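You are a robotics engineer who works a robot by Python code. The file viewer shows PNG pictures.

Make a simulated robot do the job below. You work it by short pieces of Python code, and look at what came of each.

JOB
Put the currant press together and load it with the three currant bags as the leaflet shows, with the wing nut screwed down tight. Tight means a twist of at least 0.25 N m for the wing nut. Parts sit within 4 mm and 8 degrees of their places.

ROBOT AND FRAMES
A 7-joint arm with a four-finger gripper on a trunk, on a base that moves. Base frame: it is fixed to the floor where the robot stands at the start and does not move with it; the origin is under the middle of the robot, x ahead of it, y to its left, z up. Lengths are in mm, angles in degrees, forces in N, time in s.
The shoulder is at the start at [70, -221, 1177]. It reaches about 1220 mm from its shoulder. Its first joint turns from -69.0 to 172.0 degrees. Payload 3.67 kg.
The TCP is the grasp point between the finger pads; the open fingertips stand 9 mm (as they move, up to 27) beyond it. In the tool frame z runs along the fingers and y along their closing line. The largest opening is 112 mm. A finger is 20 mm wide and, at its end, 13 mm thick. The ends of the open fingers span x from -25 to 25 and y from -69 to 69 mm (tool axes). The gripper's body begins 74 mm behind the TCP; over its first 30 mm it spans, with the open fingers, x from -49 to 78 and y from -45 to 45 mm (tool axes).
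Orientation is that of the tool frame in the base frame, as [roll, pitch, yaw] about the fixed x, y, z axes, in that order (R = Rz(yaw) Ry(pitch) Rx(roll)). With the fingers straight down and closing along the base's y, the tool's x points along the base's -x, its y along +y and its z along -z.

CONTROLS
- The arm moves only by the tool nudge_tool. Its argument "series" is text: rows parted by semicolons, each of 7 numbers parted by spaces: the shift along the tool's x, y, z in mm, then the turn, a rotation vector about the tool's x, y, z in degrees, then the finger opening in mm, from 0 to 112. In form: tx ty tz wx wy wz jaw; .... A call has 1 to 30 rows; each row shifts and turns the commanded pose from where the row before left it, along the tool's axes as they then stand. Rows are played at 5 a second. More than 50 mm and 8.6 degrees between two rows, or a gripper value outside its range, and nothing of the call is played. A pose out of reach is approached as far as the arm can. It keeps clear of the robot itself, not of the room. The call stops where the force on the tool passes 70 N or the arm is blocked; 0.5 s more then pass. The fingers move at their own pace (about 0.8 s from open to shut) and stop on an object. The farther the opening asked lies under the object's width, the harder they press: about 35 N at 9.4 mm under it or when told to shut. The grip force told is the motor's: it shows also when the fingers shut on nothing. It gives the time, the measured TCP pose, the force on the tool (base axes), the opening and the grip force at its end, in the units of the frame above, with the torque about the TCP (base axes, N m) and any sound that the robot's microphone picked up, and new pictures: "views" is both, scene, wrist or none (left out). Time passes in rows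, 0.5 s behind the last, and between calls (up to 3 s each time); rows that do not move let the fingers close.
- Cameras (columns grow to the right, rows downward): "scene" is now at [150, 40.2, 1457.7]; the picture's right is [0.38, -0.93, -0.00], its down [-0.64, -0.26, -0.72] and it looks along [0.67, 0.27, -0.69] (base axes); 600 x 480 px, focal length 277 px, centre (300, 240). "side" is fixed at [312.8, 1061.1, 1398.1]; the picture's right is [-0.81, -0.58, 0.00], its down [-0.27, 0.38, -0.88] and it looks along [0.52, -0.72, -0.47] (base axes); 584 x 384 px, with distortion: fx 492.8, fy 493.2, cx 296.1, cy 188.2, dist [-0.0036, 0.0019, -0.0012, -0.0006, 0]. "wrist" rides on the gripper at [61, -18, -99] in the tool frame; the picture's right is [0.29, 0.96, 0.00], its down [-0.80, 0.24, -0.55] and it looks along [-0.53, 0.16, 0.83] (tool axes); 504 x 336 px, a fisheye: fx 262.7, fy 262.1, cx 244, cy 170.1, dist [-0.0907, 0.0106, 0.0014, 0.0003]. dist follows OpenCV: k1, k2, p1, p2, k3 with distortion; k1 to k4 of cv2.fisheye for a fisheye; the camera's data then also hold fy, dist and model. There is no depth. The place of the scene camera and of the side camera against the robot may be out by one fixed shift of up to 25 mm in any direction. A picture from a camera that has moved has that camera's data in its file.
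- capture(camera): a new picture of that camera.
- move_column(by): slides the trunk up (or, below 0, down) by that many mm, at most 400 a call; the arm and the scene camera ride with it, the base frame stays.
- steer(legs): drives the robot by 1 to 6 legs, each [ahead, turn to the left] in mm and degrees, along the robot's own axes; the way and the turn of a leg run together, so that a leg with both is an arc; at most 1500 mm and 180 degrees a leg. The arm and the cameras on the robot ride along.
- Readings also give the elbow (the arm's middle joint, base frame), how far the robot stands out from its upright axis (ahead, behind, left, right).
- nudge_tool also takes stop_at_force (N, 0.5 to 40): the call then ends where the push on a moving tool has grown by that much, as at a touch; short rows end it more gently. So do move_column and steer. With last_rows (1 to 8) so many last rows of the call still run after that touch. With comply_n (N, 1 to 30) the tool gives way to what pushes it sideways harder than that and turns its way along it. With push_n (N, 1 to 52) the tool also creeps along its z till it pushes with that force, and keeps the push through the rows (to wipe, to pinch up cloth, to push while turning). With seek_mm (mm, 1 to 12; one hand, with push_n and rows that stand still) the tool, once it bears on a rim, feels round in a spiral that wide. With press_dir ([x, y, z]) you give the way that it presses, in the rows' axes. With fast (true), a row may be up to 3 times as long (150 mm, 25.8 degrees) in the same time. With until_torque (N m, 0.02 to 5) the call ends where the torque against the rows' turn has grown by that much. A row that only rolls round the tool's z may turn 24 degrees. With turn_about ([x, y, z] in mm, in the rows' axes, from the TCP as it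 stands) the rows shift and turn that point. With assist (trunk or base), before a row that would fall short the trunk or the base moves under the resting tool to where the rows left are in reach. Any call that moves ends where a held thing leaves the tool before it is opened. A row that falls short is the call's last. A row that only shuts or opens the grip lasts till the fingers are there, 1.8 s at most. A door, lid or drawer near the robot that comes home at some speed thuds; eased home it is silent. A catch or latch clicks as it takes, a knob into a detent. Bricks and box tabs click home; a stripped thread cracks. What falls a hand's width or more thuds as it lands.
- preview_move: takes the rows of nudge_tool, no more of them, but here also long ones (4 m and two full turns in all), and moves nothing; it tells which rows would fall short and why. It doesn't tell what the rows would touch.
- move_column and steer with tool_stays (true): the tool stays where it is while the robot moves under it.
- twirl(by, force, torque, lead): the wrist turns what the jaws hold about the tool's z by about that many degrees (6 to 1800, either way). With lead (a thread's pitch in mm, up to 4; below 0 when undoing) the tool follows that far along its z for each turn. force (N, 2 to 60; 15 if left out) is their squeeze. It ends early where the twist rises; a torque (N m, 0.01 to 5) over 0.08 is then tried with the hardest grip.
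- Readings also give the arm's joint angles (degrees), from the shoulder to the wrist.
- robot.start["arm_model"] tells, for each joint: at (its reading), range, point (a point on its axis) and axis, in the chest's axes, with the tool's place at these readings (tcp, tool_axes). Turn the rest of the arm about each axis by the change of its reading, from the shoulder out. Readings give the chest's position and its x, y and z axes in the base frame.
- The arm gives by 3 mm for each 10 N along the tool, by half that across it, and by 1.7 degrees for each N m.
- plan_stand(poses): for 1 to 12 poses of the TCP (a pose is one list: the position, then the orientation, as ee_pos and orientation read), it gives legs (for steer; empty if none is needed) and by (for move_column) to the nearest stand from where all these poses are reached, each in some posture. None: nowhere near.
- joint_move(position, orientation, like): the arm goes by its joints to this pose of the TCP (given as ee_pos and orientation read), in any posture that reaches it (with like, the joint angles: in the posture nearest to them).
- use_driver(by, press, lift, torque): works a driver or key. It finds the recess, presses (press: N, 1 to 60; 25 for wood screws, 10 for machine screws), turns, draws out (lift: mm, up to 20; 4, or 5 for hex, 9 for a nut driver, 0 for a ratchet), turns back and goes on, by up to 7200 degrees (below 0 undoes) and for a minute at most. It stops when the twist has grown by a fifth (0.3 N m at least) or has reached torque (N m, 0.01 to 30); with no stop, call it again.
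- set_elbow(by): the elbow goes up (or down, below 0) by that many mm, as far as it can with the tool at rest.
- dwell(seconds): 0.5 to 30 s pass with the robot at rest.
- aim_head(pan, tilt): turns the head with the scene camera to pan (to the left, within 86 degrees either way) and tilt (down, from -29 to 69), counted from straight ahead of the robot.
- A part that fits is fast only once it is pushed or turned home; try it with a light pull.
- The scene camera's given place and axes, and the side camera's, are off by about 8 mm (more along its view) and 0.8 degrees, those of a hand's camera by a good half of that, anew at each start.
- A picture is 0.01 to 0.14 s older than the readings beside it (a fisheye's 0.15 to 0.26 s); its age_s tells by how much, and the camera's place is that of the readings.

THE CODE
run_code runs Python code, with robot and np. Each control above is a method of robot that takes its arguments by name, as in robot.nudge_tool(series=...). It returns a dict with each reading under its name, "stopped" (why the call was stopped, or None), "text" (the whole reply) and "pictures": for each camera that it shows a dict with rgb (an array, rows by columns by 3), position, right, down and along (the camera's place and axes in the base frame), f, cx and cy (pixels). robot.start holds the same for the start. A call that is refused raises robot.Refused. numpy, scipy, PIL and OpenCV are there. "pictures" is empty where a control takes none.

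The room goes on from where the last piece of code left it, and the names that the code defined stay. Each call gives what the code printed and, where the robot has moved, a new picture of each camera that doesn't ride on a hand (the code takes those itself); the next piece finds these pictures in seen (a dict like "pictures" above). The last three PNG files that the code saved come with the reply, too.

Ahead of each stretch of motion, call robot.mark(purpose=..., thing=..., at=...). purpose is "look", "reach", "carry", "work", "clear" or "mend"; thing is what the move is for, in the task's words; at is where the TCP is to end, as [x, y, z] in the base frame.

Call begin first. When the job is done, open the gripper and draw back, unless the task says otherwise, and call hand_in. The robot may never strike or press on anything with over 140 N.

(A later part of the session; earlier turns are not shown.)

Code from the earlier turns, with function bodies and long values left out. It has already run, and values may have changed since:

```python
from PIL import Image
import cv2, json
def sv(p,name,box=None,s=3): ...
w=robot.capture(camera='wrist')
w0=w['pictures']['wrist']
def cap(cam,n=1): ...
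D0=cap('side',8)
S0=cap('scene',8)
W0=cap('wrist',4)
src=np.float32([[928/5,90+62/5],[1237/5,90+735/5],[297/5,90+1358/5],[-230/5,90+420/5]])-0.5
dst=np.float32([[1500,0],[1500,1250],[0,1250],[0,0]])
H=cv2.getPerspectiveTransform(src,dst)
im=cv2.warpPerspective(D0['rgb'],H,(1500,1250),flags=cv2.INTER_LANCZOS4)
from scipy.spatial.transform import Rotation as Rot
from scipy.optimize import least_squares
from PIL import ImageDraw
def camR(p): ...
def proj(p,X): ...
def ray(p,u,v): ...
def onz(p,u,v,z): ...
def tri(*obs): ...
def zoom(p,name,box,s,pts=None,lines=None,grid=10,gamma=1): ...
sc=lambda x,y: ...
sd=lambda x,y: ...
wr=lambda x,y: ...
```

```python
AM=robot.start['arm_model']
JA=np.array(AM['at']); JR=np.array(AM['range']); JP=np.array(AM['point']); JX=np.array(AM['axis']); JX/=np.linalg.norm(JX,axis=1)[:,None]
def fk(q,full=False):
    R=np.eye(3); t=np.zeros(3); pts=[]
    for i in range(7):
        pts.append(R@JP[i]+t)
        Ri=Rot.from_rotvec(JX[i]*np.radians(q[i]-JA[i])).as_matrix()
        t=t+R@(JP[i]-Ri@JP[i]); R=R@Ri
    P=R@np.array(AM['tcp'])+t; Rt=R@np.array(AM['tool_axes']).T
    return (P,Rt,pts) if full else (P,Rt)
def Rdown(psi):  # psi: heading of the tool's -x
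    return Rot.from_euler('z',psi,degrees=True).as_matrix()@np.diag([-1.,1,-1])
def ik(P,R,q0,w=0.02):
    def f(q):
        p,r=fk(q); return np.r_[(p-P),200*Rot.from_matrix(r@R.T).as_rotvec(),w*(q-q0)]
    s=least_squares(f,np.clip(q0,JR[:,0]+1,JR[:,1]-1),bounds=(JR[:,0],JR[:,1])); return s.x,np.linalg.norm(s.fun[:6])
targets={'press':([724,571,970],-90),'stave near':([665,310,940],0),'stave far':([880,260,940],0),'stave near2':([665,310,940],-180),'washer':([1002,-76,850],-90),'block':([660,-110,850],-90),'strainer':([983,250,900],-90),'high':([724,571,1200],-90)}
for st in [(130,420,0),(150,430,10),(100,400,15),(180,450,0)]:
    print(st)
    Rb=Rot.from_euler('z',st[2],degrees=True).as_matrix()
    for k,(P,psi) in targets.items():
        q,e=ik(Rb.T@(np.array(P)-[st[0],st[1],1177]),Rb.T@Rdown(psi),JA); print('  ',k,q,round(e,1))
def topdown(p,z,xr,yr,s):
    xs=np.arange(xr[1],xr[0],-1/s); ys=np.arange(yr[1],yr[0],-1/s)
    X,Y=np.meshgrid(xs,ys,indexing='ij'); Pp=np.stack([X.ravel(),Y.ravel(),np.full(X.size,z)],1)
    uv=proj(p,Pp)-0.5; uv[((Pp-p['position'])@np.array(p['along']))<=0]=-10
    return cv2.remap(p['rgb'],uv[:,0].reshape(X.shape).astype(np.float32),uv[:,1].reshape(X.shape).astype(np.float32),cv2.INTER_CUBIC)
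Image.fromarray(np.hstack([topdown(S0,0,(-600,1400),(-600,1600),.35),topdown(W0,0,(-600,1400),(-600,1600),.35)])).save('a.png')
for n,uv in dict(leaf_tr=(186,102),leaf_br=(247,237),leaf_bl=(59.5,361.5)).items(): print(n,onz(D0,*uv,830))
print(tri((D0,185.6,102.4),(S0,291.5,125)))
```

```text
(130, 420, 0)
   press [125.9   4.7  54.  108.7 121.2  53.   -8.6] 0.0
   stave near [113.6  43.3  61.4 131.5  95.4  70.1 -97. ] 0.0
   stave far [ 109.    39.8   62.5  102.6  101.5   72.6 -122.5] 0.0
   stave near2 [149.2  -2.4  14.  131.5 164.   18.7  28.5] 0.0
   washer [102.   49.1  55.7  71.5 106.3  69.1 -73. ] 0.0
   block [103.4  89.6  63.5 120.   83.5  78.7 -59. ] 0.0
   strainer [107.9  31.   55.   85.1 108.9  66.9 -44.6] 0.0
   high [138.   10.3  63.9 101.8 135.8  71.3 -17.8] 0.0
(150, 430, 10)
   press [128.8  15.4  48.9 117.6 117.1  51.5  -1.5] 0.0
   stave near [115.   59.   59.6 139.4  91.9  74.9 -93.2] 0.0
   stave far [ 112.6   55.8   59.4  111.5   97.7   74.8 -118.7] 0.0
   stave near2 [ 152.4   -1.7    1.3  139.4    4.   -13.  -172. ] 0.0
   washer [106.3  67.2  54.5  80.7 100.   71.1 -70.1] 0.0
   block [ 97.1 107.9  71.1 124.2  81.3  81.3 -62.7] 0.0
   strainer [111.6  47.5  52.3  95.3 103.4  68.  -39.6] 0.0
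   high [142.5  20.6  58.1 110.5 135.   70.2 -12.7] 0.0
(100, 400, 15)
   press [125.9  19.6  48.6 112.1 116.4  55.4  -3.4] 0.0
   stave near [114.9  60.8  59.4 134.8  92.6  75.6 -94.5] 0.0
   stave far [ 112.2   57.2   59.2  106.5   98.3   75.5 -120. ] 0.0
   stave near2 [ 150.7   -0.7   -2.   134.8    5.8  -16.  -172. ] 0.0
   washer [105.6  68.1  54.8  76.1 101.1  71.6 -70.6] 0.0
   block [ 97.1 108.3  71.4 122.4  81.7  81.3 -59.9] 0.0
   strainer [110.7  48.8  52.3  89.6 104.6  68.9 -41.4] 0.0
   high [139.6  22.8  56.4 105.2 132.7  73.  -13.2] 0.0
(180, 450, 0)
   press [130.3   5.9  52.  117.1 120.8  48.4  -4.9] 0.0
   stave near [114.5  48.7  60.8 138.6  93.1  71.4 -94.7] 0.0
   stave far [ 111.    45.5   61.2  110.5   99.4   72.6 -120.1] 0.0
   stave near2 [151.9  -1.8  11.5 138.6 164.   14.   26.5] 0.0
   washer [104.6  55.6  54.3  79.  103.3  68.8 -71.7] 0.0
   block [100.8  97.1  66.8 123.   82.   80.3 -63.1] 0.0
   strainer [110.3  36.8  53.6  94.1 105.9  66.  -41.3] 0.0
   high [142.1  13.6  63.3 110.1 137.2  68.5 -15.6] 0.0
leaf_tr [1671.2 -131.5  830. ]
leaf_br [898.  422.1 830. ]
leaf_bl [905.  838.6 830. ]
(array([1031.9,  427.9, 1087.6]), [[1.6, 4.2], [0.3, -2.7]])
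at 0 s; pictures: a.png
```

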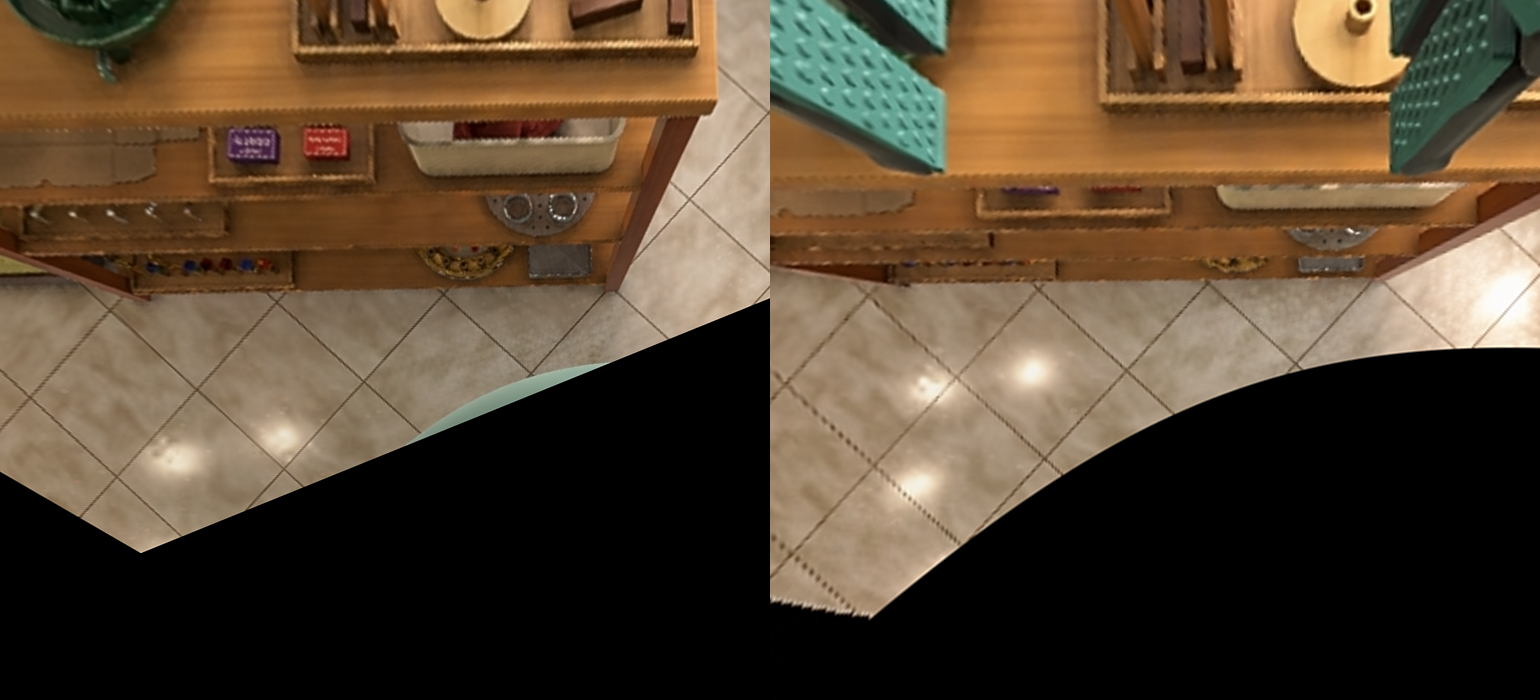

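```python
robot.mark(purpose='look',thing='way to the currant press',at=[484.6,234,1151])
r=robot.aim_head(pan=75,tilt=38)
print(r['text'])
S1=r['pictures']['scene']
```

```text
time_s: 1.6
ee_pos: [484.6, 234.0, 1151.1]
orientation: [179.9, 0.1, 179.9]
wrist_force: [-0.4, -0.2, -0.2]
torque: [0.01, -0.02, -0.03]
grip_width: 112.0
grip_force: 0.0
joint angles: [122.8, 5.9, 83.2, 108.2, 120.6, 77.9, -83.0]
elbow: [510.5, -236.8, 1455.7]
trunk travel left (down, up): [-625.0, 215.0]
robot x, y, heading: [-1.9, -4.3, -0.0]
stands out: [595.0, 280.0, 313.0, 314.0]
chest position: [-0.4, -0.3, 1177.7]
chest axes: [[1.0, 0.0, -0.0002], [0.0, 1.0, 0.0001], [0.0002, -0.0001, 1.0]]
head pan, tilt: [75.0, 38.0]
at 2 s; pictures: scene, side
```

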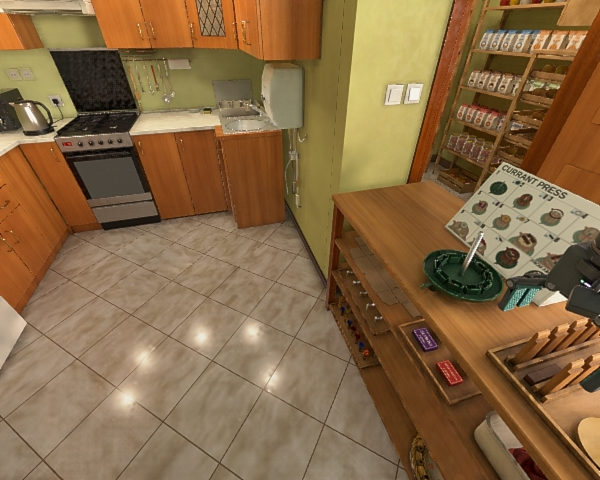

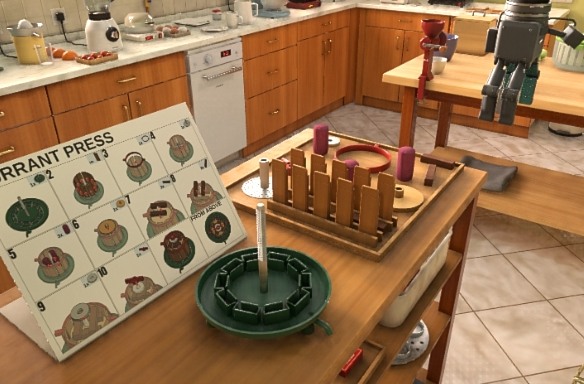

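```python
S1=cap('scene',4)
robot.mark(purpose='reach',thing='staves',at=[615,645,1151])
r=robot.steer(legs=[[50,80],[355,0],[50,-80]])
print(r['text'])
r=robot.aim_head(pan=0,tilt=50)
print(r['text'])
S2=cap('scene',6); W1=cap('wrist',4); D1=cap('side',4)
sv(W1,'w.png',s=3); sv(S2,'a.png',s=2.5)
```

```text
time_s: 10.9
ee_pos: [600.1, 658.1, 1150.8]
orientation: [179.9, 0.0, -178.2]
wrist_force: [0.0, -0.2, -0.2]
torque: [0.0, -0.02, 0.01]
grip_width: 112.0
grip_force: 0.1
joint angles: [122.8, 5.9, 83.2, 108.2, 120.6, 77.9, -83.1]
elbow: [638.8, 183.3, 1455.2]
trunk travel left (down, up): [-625.0, 215.0]
robot x, y, heading: [122.4, 409.8, 1.7]
stands out: [596.0, 280.0, 313.0, 314.0]
chest position: [124.1, 409.4, 1176.2]
chest axes: [[0.9996, 0.0294, -0.0003], [-0.0294, 0.9996, -0.0002], [0.0003, 0.0002, 1.0]]
head pan, tilt: [75.0, 38.0]
time_s: 12.8
ee_pos: [600.0, 658.1, 1150.7]
orientation: [179.9, 0.0, -178.2]
wrist_force: [0.5, 0.9, -0.1]
torque: [-0.02, 0.0, 0.0]
grip_width: 112.0
grip_force: 0.0
joint angles: [122.8, 6.0, 83.2, 108.2, 120.6, 77.9, -83.1]
elbow: [641.5, 185.3, 1454.9]
trunk travel left (down, up): [-625.0, 215.0]
robot x, y, heading: [122.4, 409.8, 1.7]
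stands out: [596.0, 280.0, 312.0, 315.0]
chest position: [124.1, 409.0, 1176.2]
chest axes: [[0.9995, 0.0305, -0.0002], [-0.0305, 0.9995, 0.0001], [0.0002, -0.0001, 1.0]]
head pan, tilt: [0.0, 50.0]
at 13 s; pictures: scene, side, w.png, a.png
```

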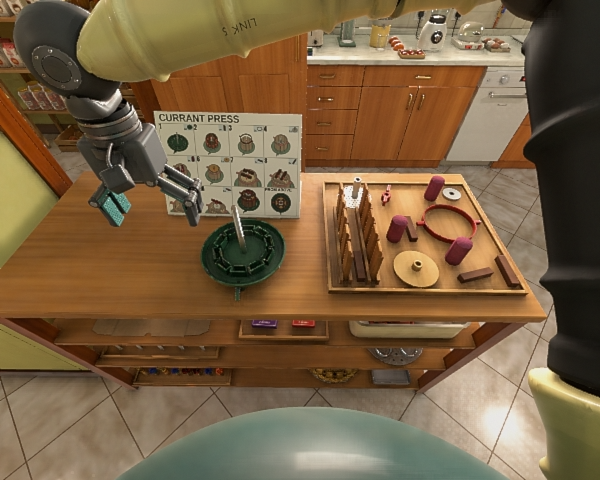

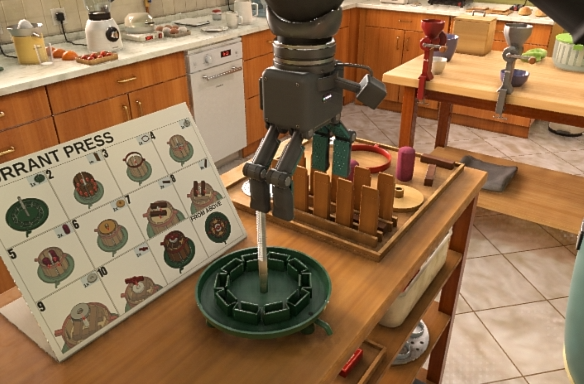

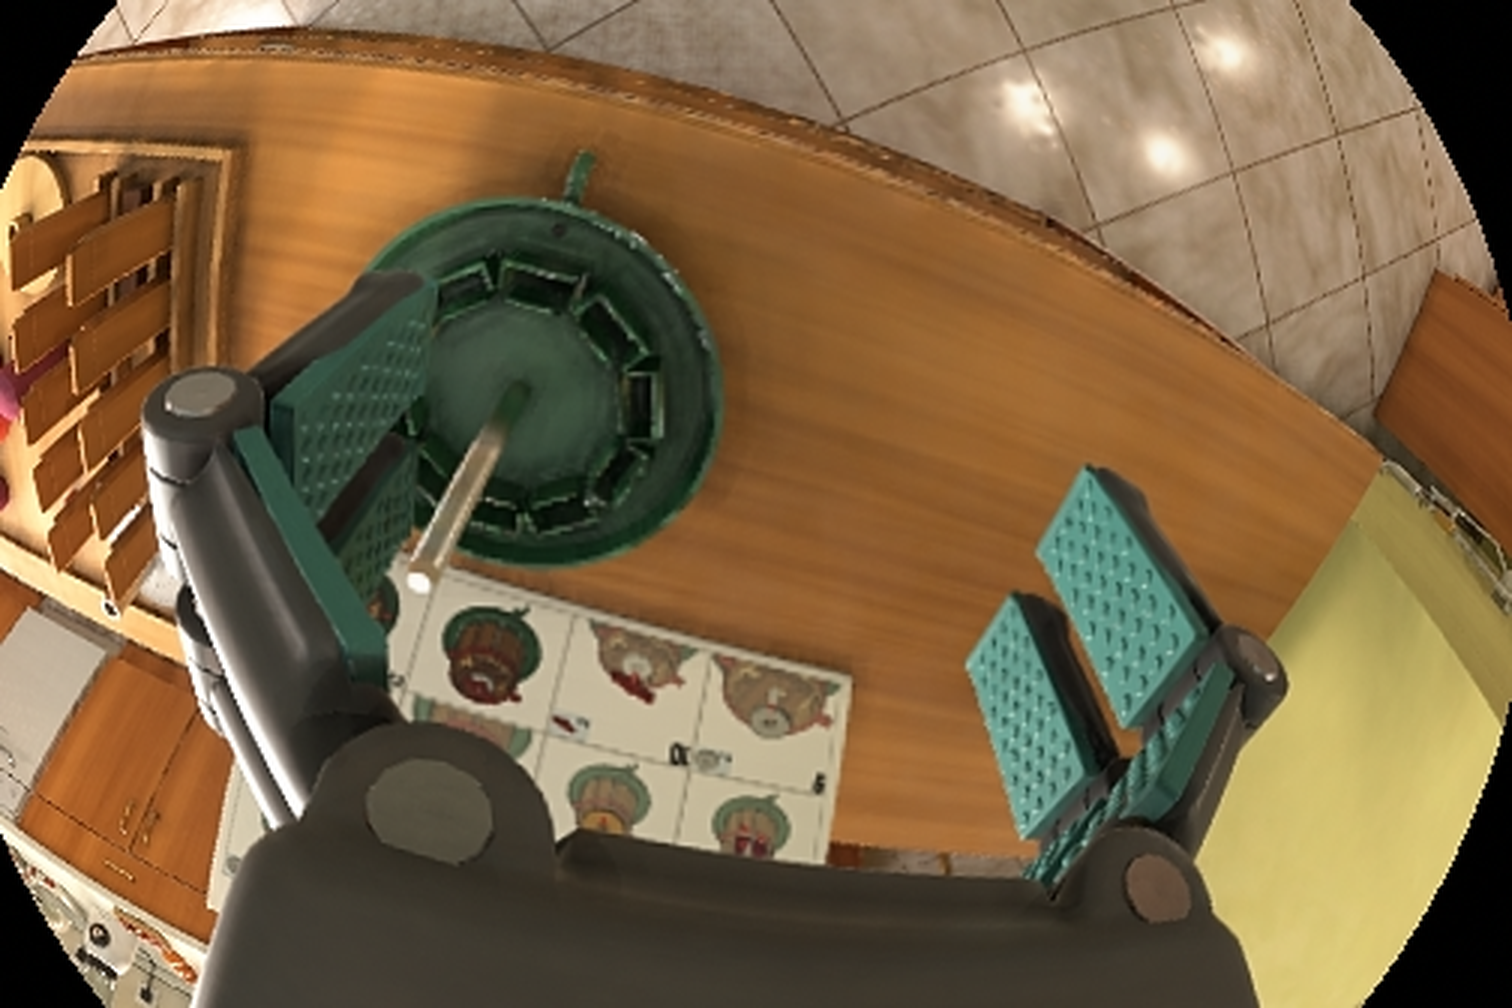

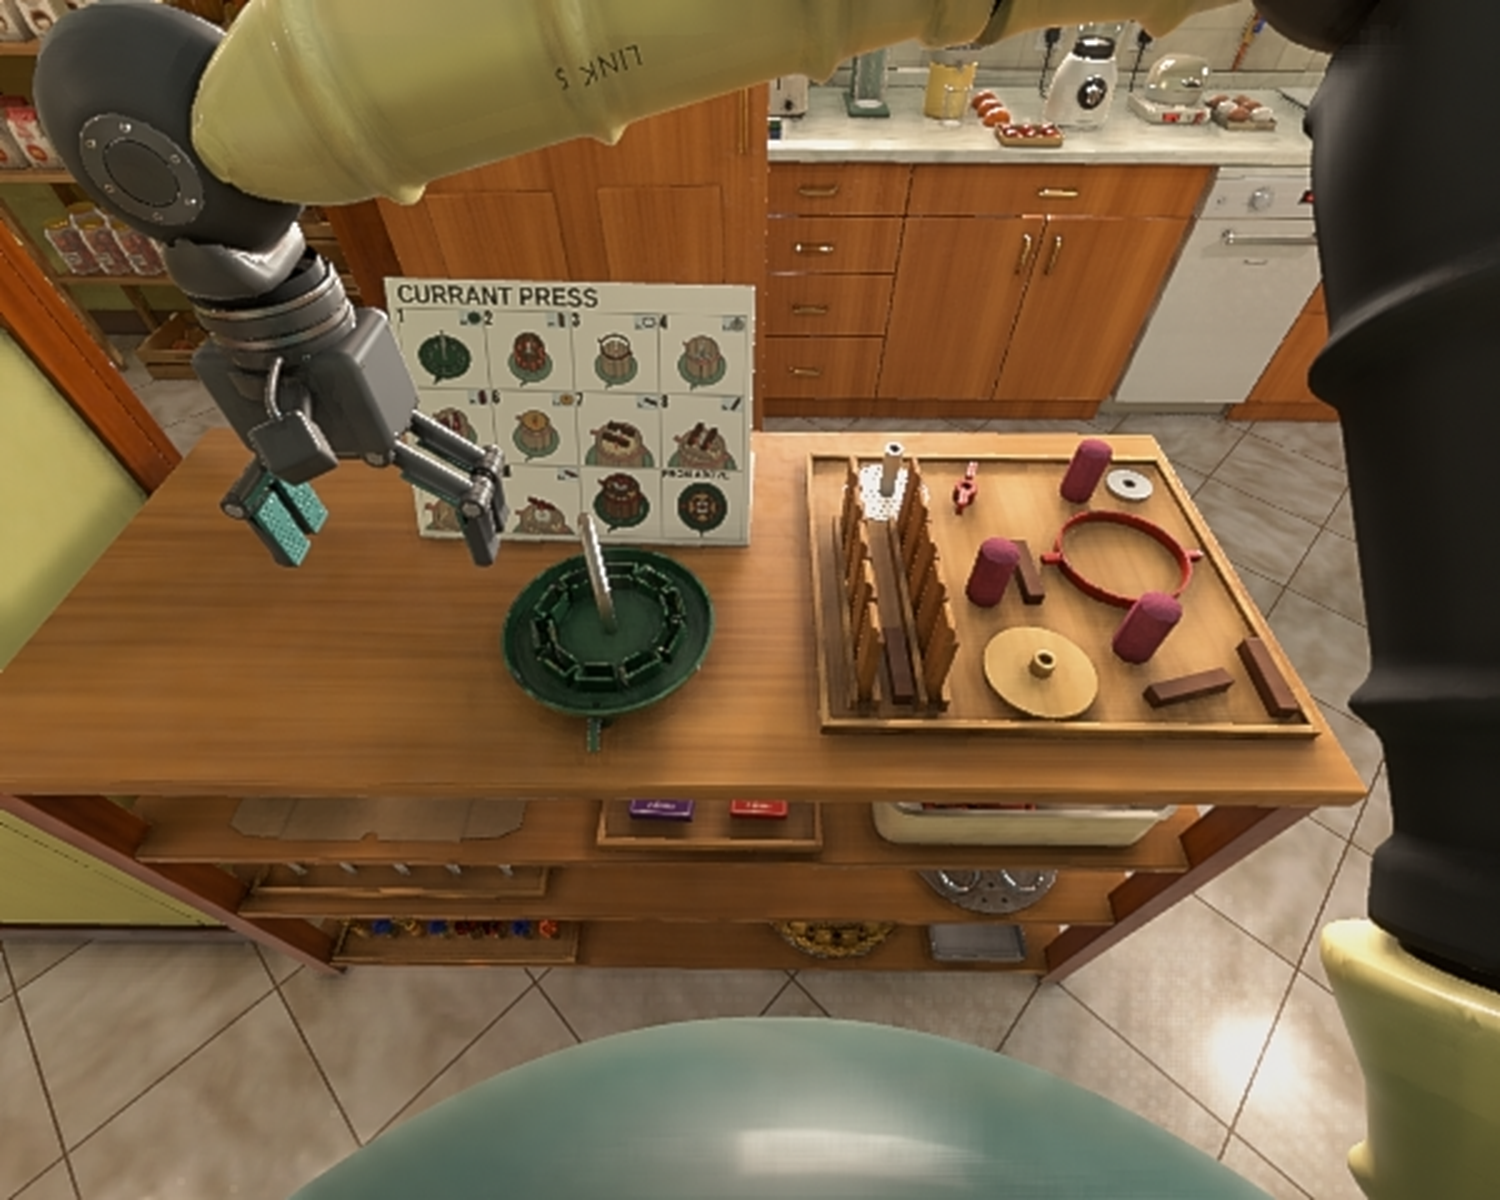

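```python
def poseof(r): return np.array(r['ee_pos'],float),Rot.from_euler('xyz',r['orientation'],degrees=True).as_matrix()
P,R=poseof(r); r_last=r
np.set_printoptions(precision=2,suppress=True,linewidth=160)
for W,rr in ((W0,robot.start),(W1,r)):
    p_,R_=poseof(rr); print(R_.T@(W['position']-p_)); print((R_.T@camR(W)).T.round(4).tolist())
tips=np.array([[x,y,9] for y in (56,-56) for x in (25,5,-5,-25)])
a=zoom(W1,None,(310,140,440,300),6,pts=tips@R.T+P); b=zoom(W1,None,(40,80,170,240),6,pts=tips@R.T+P)
Image.fromarray(np.hstack([np.array(b),np.array(a)])).save('a.png')
zoom(D1,'b.png',(230,0,400,230),6,pts=tips@R.T+P,gamma=.7)
zoom(S2,'c.png',(60,90,220,240),8,pts=tips@R.T+P,gamma=.8)
```

```text
[ 60.9  -16.93 -99.94]
[[0.289, 0.9573, 0.0012], [-0.799, 0.2419, -0.5506], [-0.5274, 0.1582, 0.8348]]
[  61.21  -18.21 -101.83]
[[0.2887, 0.9574, 0.0009], [-0.7977, 0.241, -0.5529], [-0.5295, 0.1589, 0.8333]]
at 13 s; pictures: a.png, b.png, c.png
```

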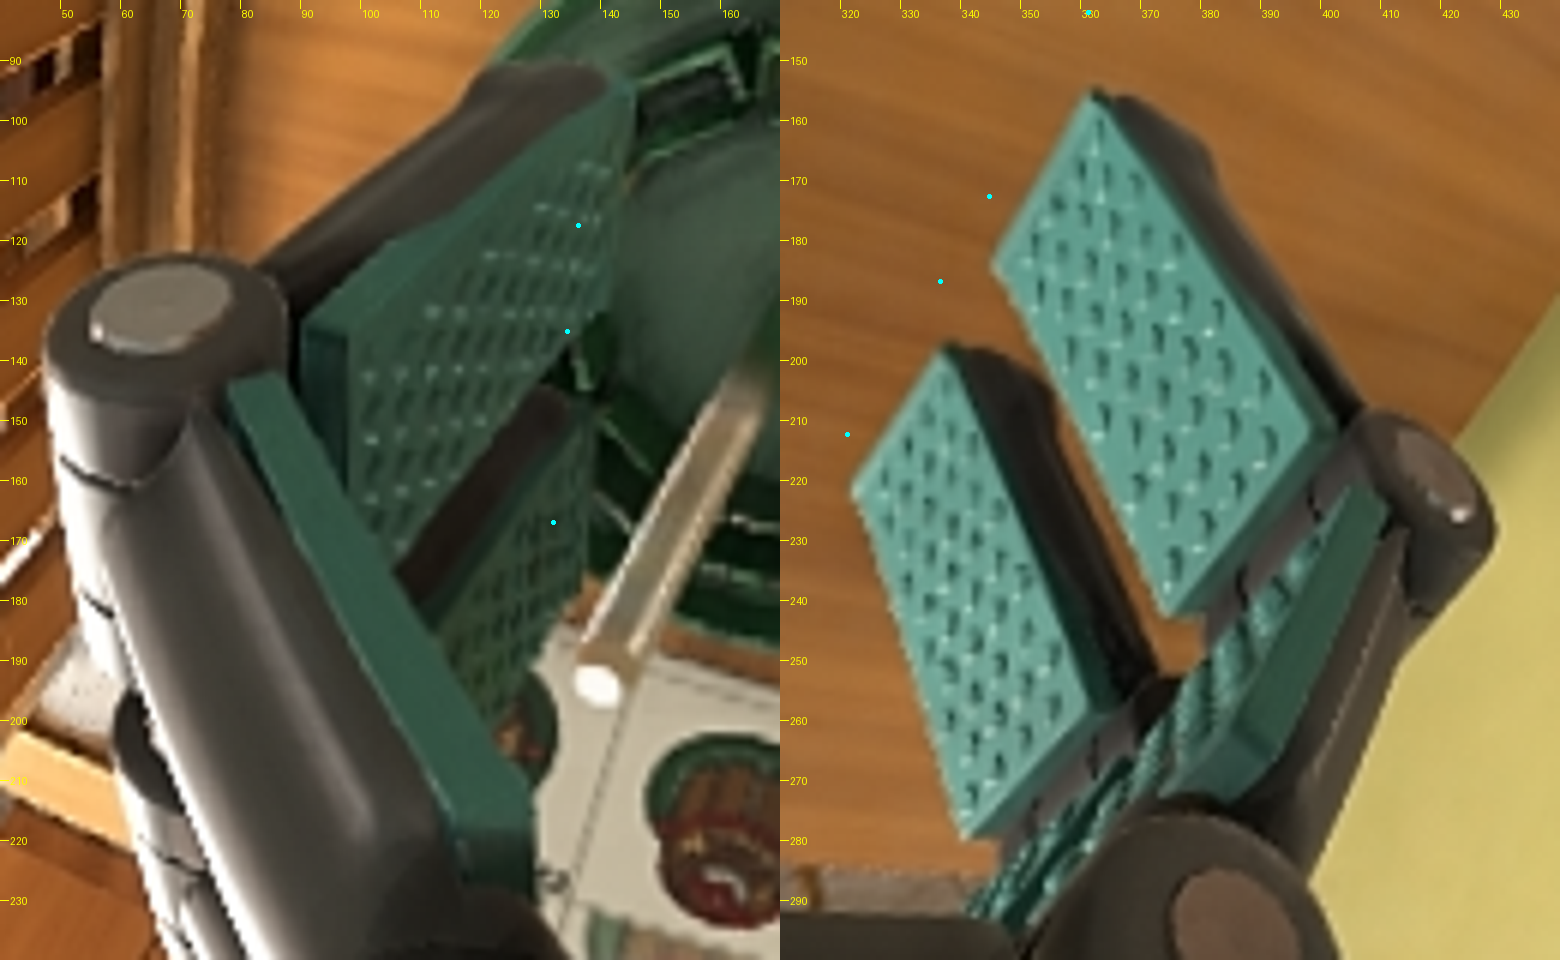

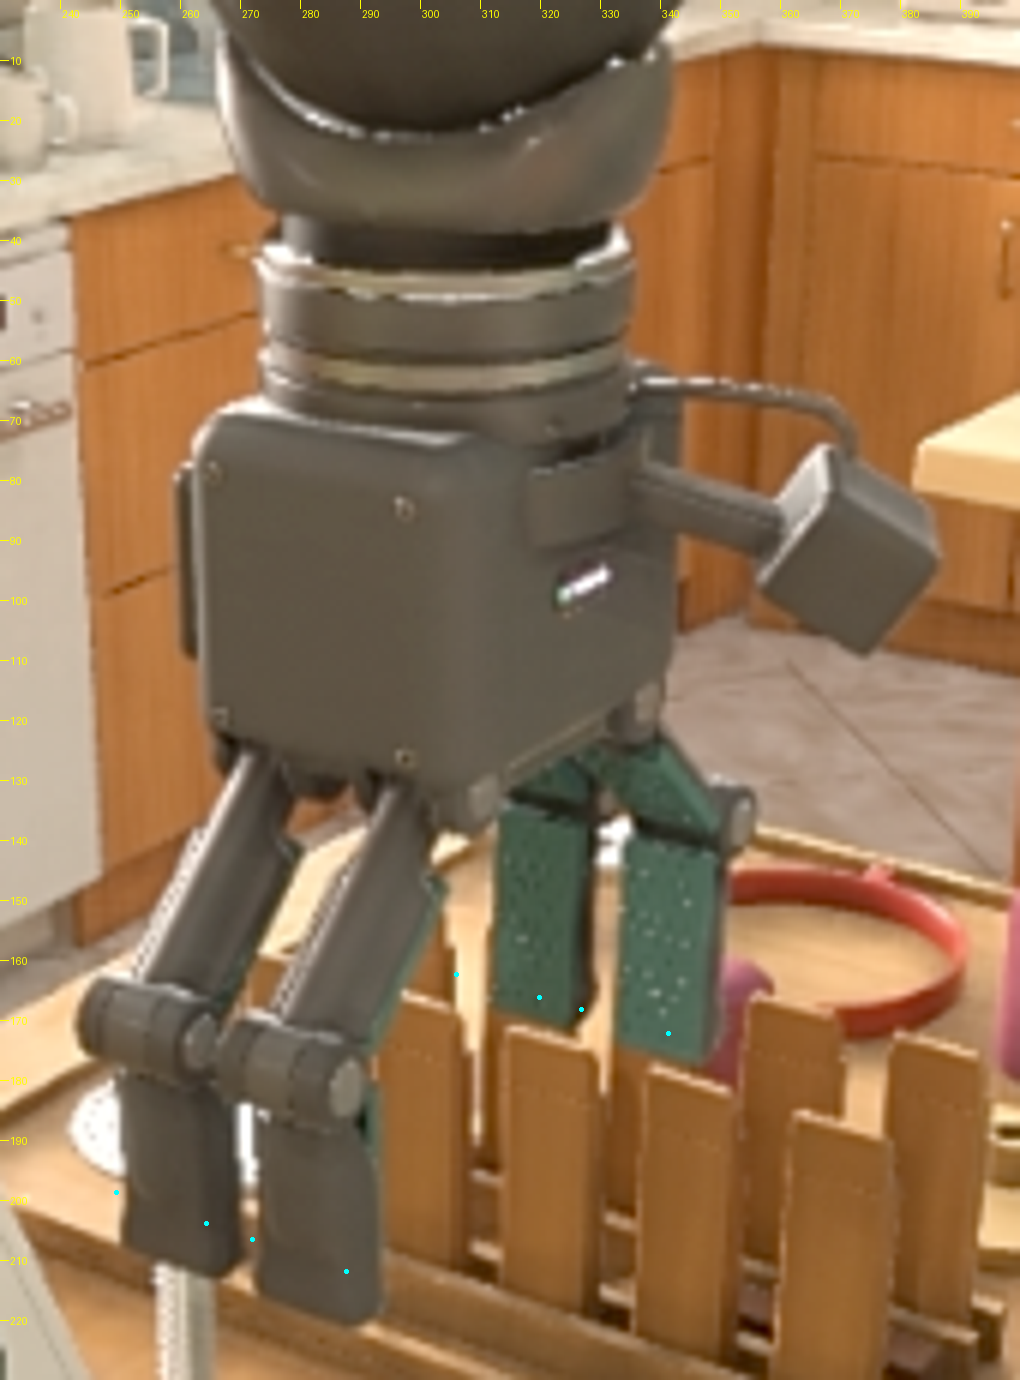

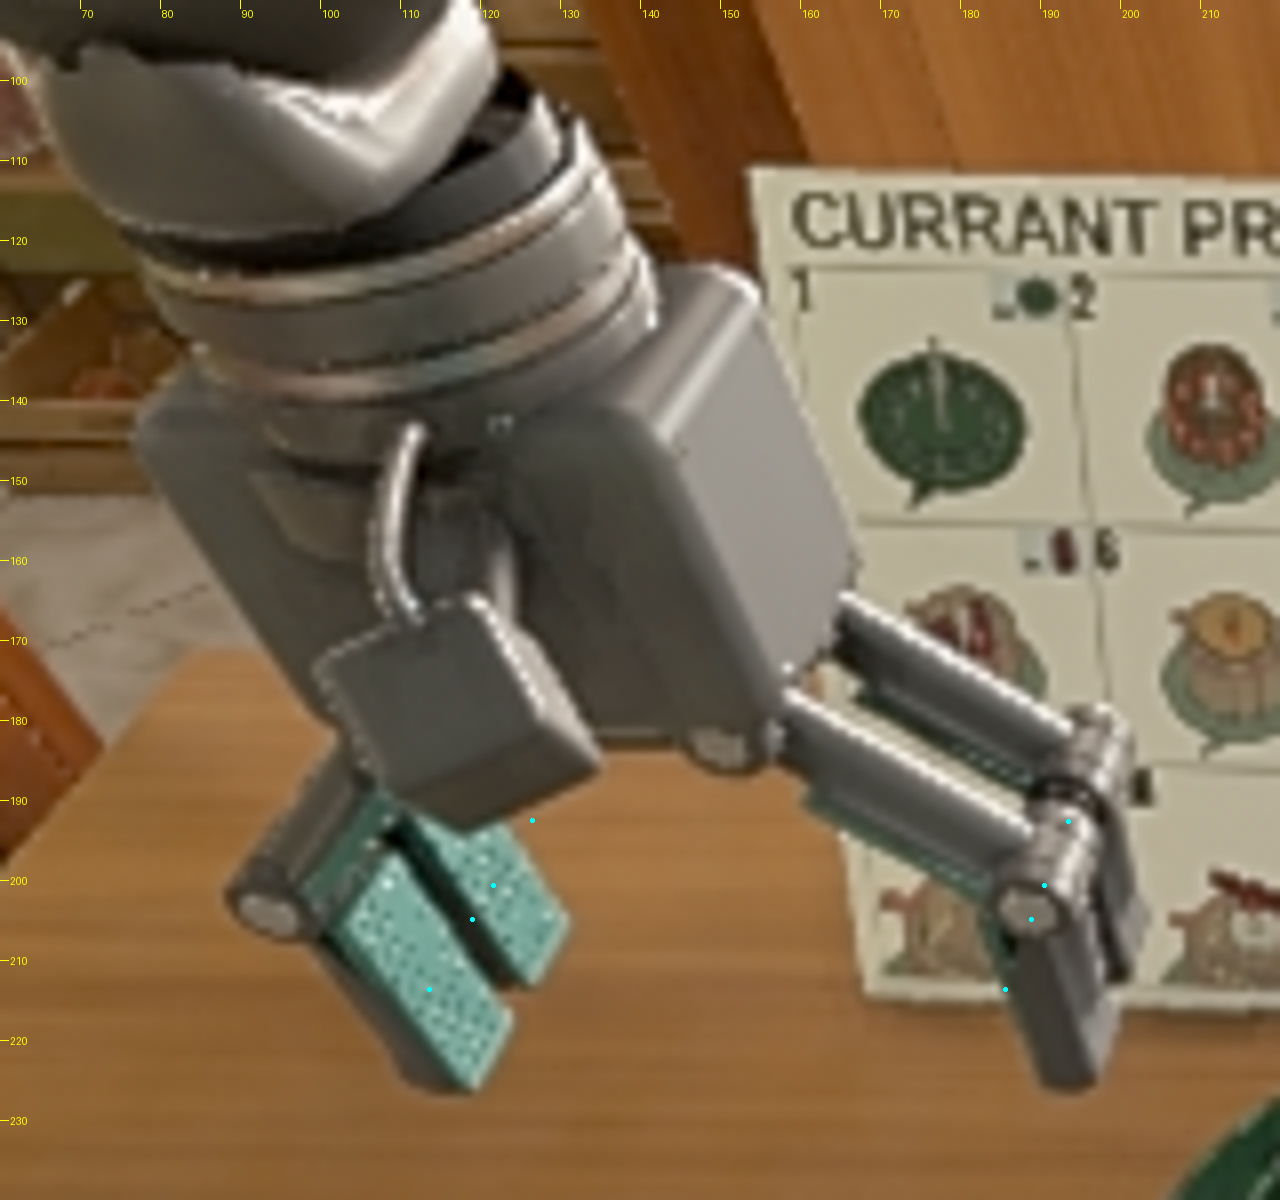

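```python
zoom(S2,'a.png',(150,100,350,310),7,gamma=.75)
zoom(S2,'b.png',(315,165,550,325),6.5)
zoom(W1,'c.png',(110,40,300,290),6,gamma=.7)
```

```text
at 13 s; pictures: a.png, b.png, c.png
```

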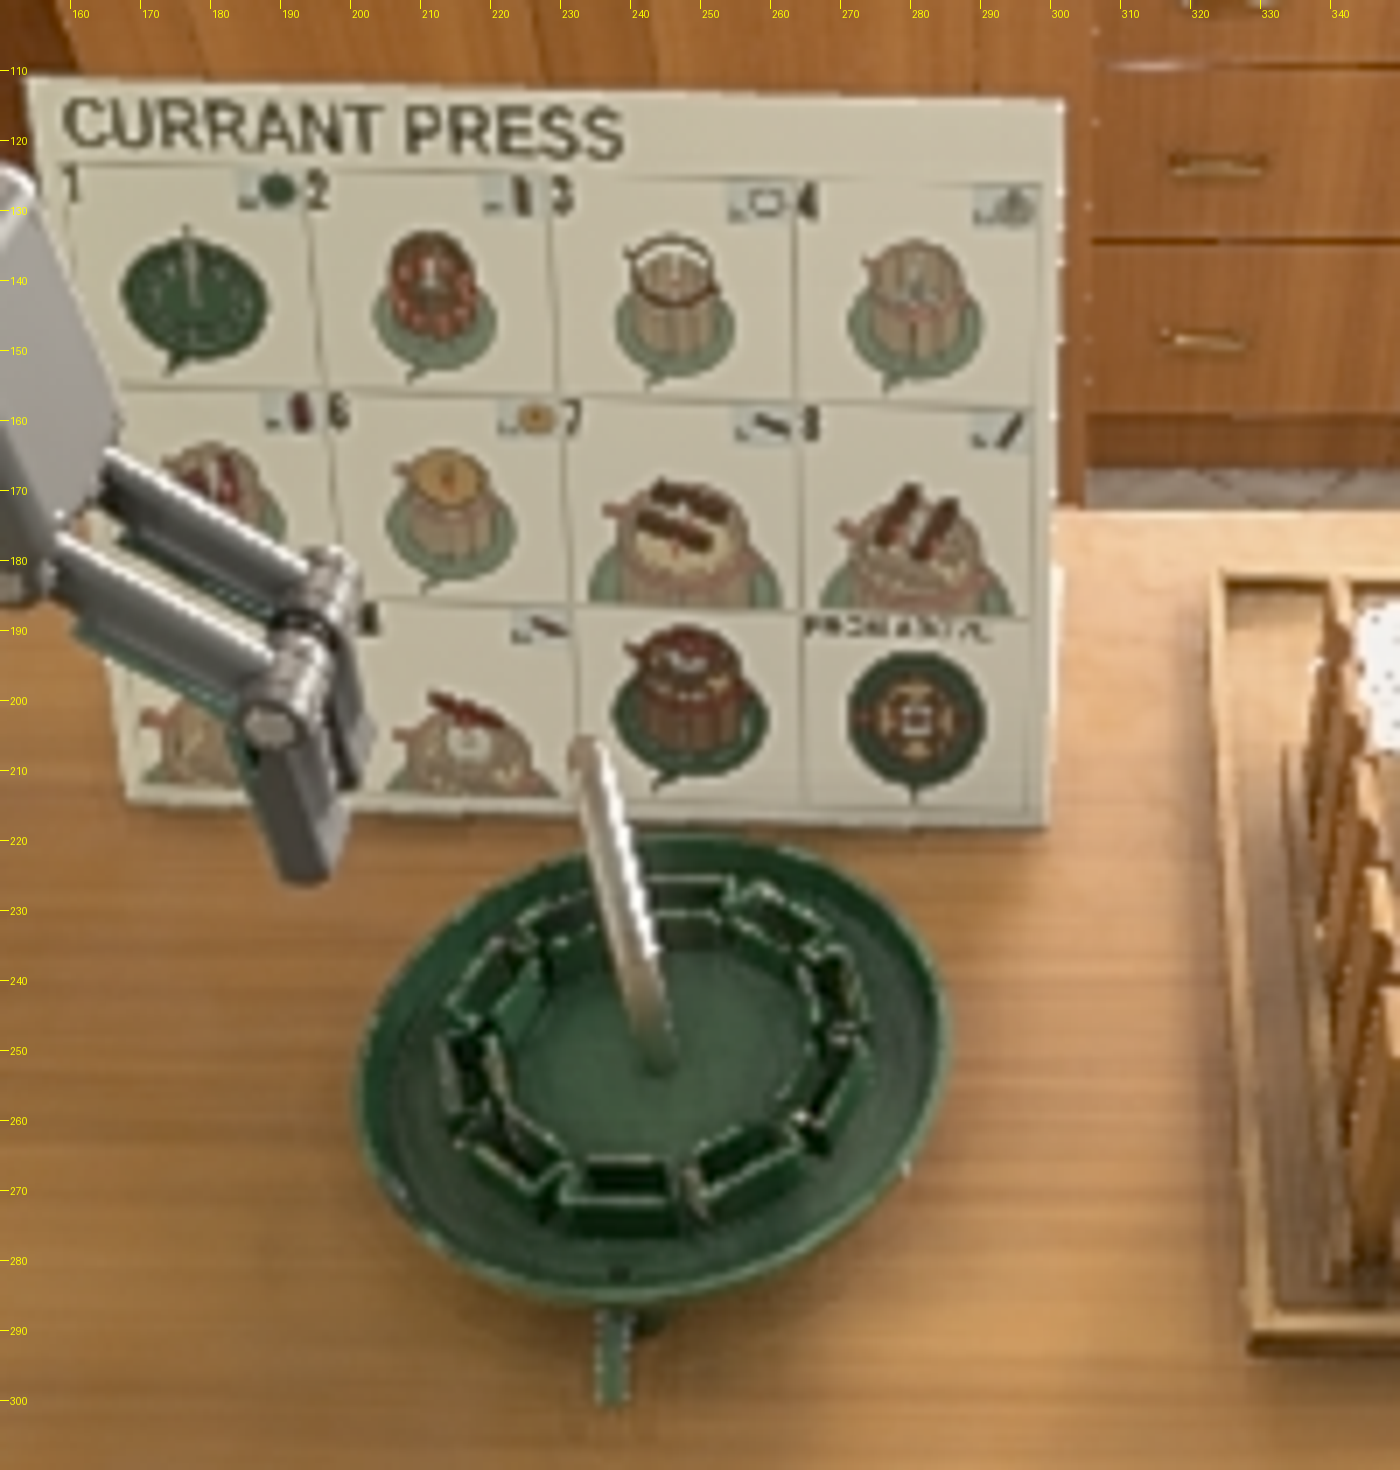

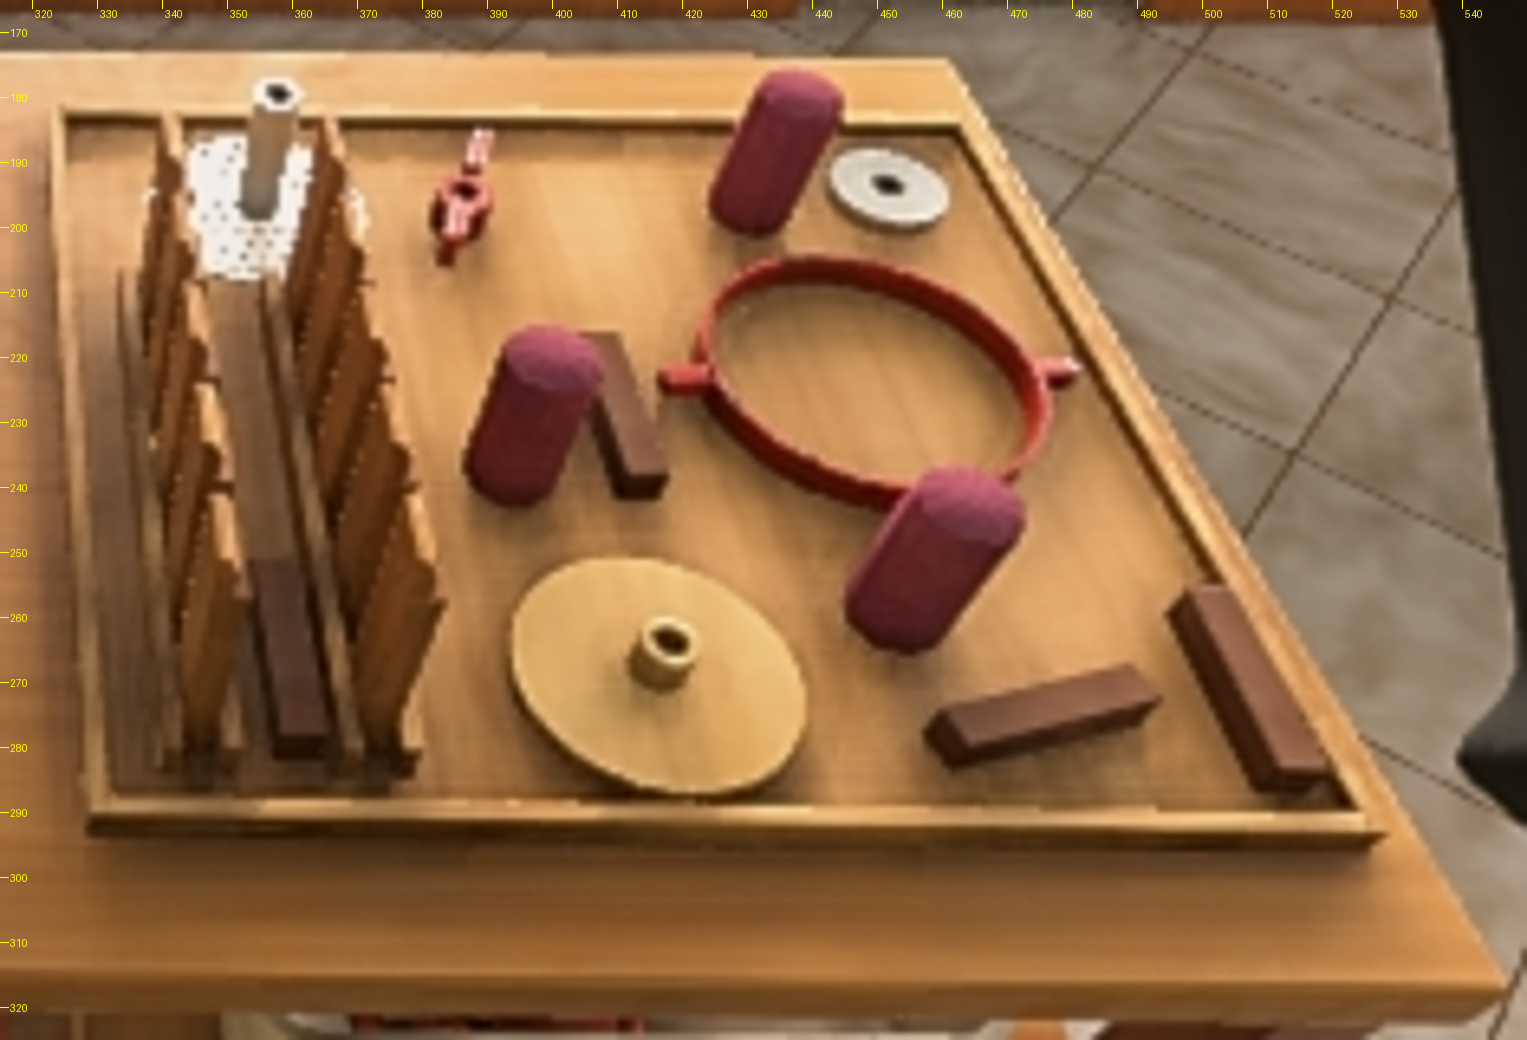

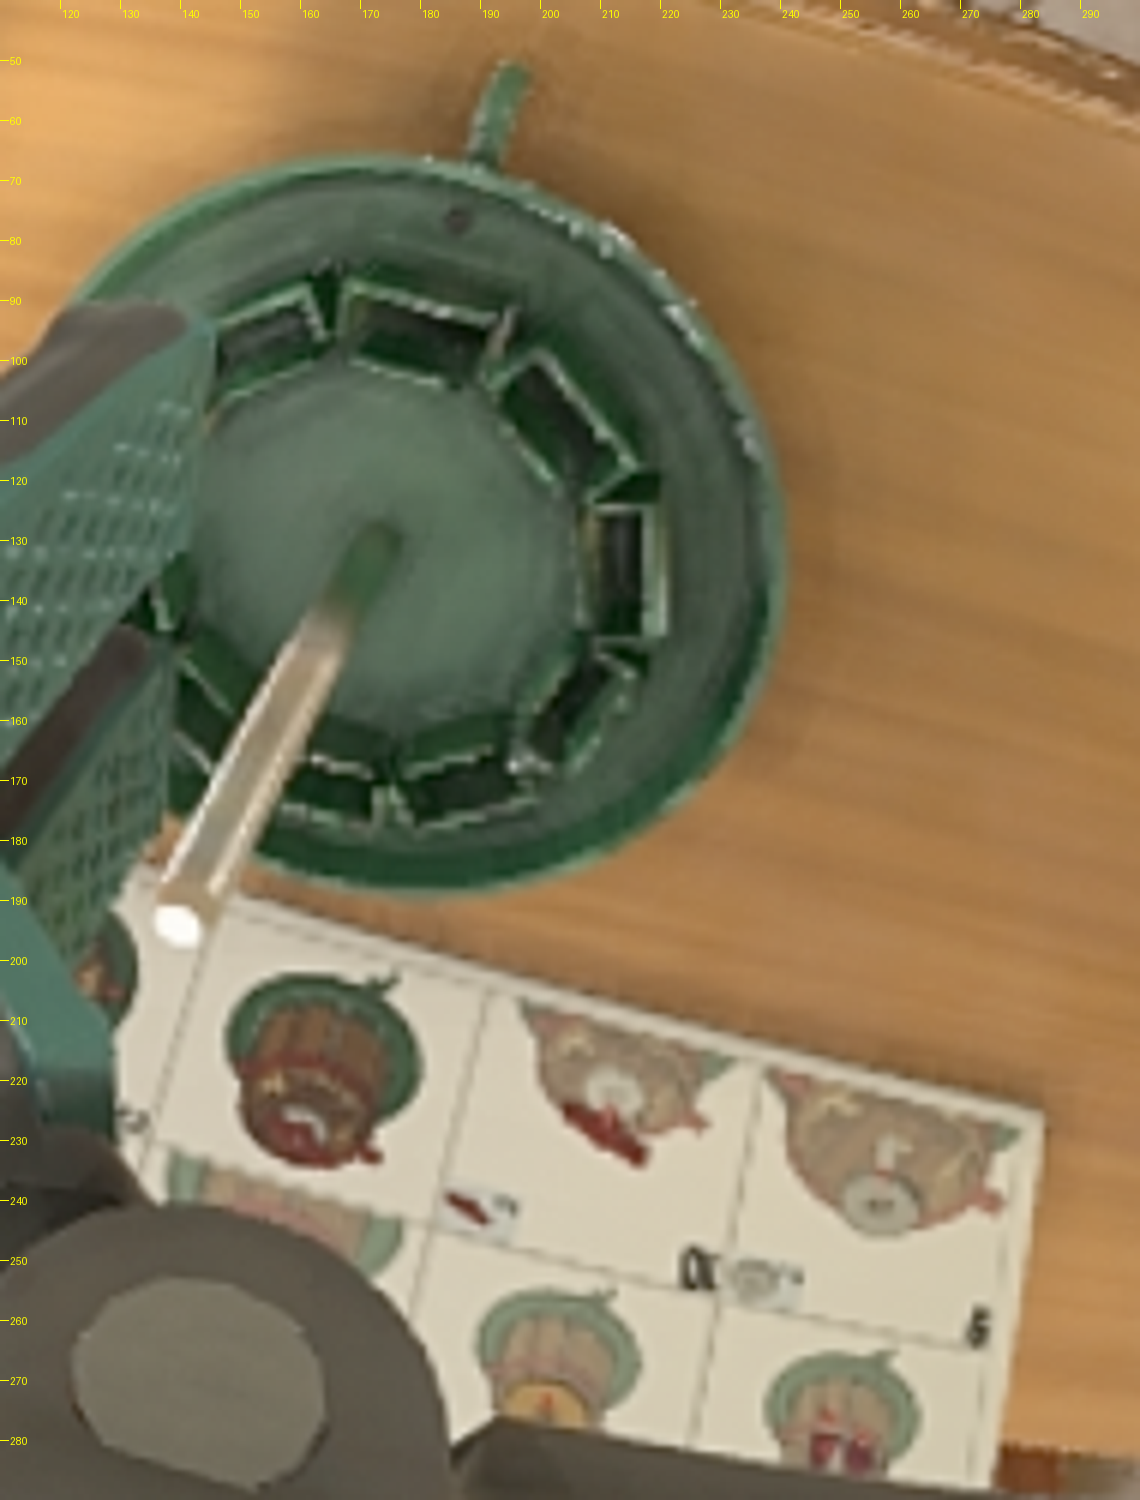

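```python
zoom(D0,'a.png',(185,195,345,345),9,gamma=.65)
zoom(S1,'b.png',(400,150,600,400),6,gamma=.75)
```

```text
at 13 s; pictures: a.png, b.png
```

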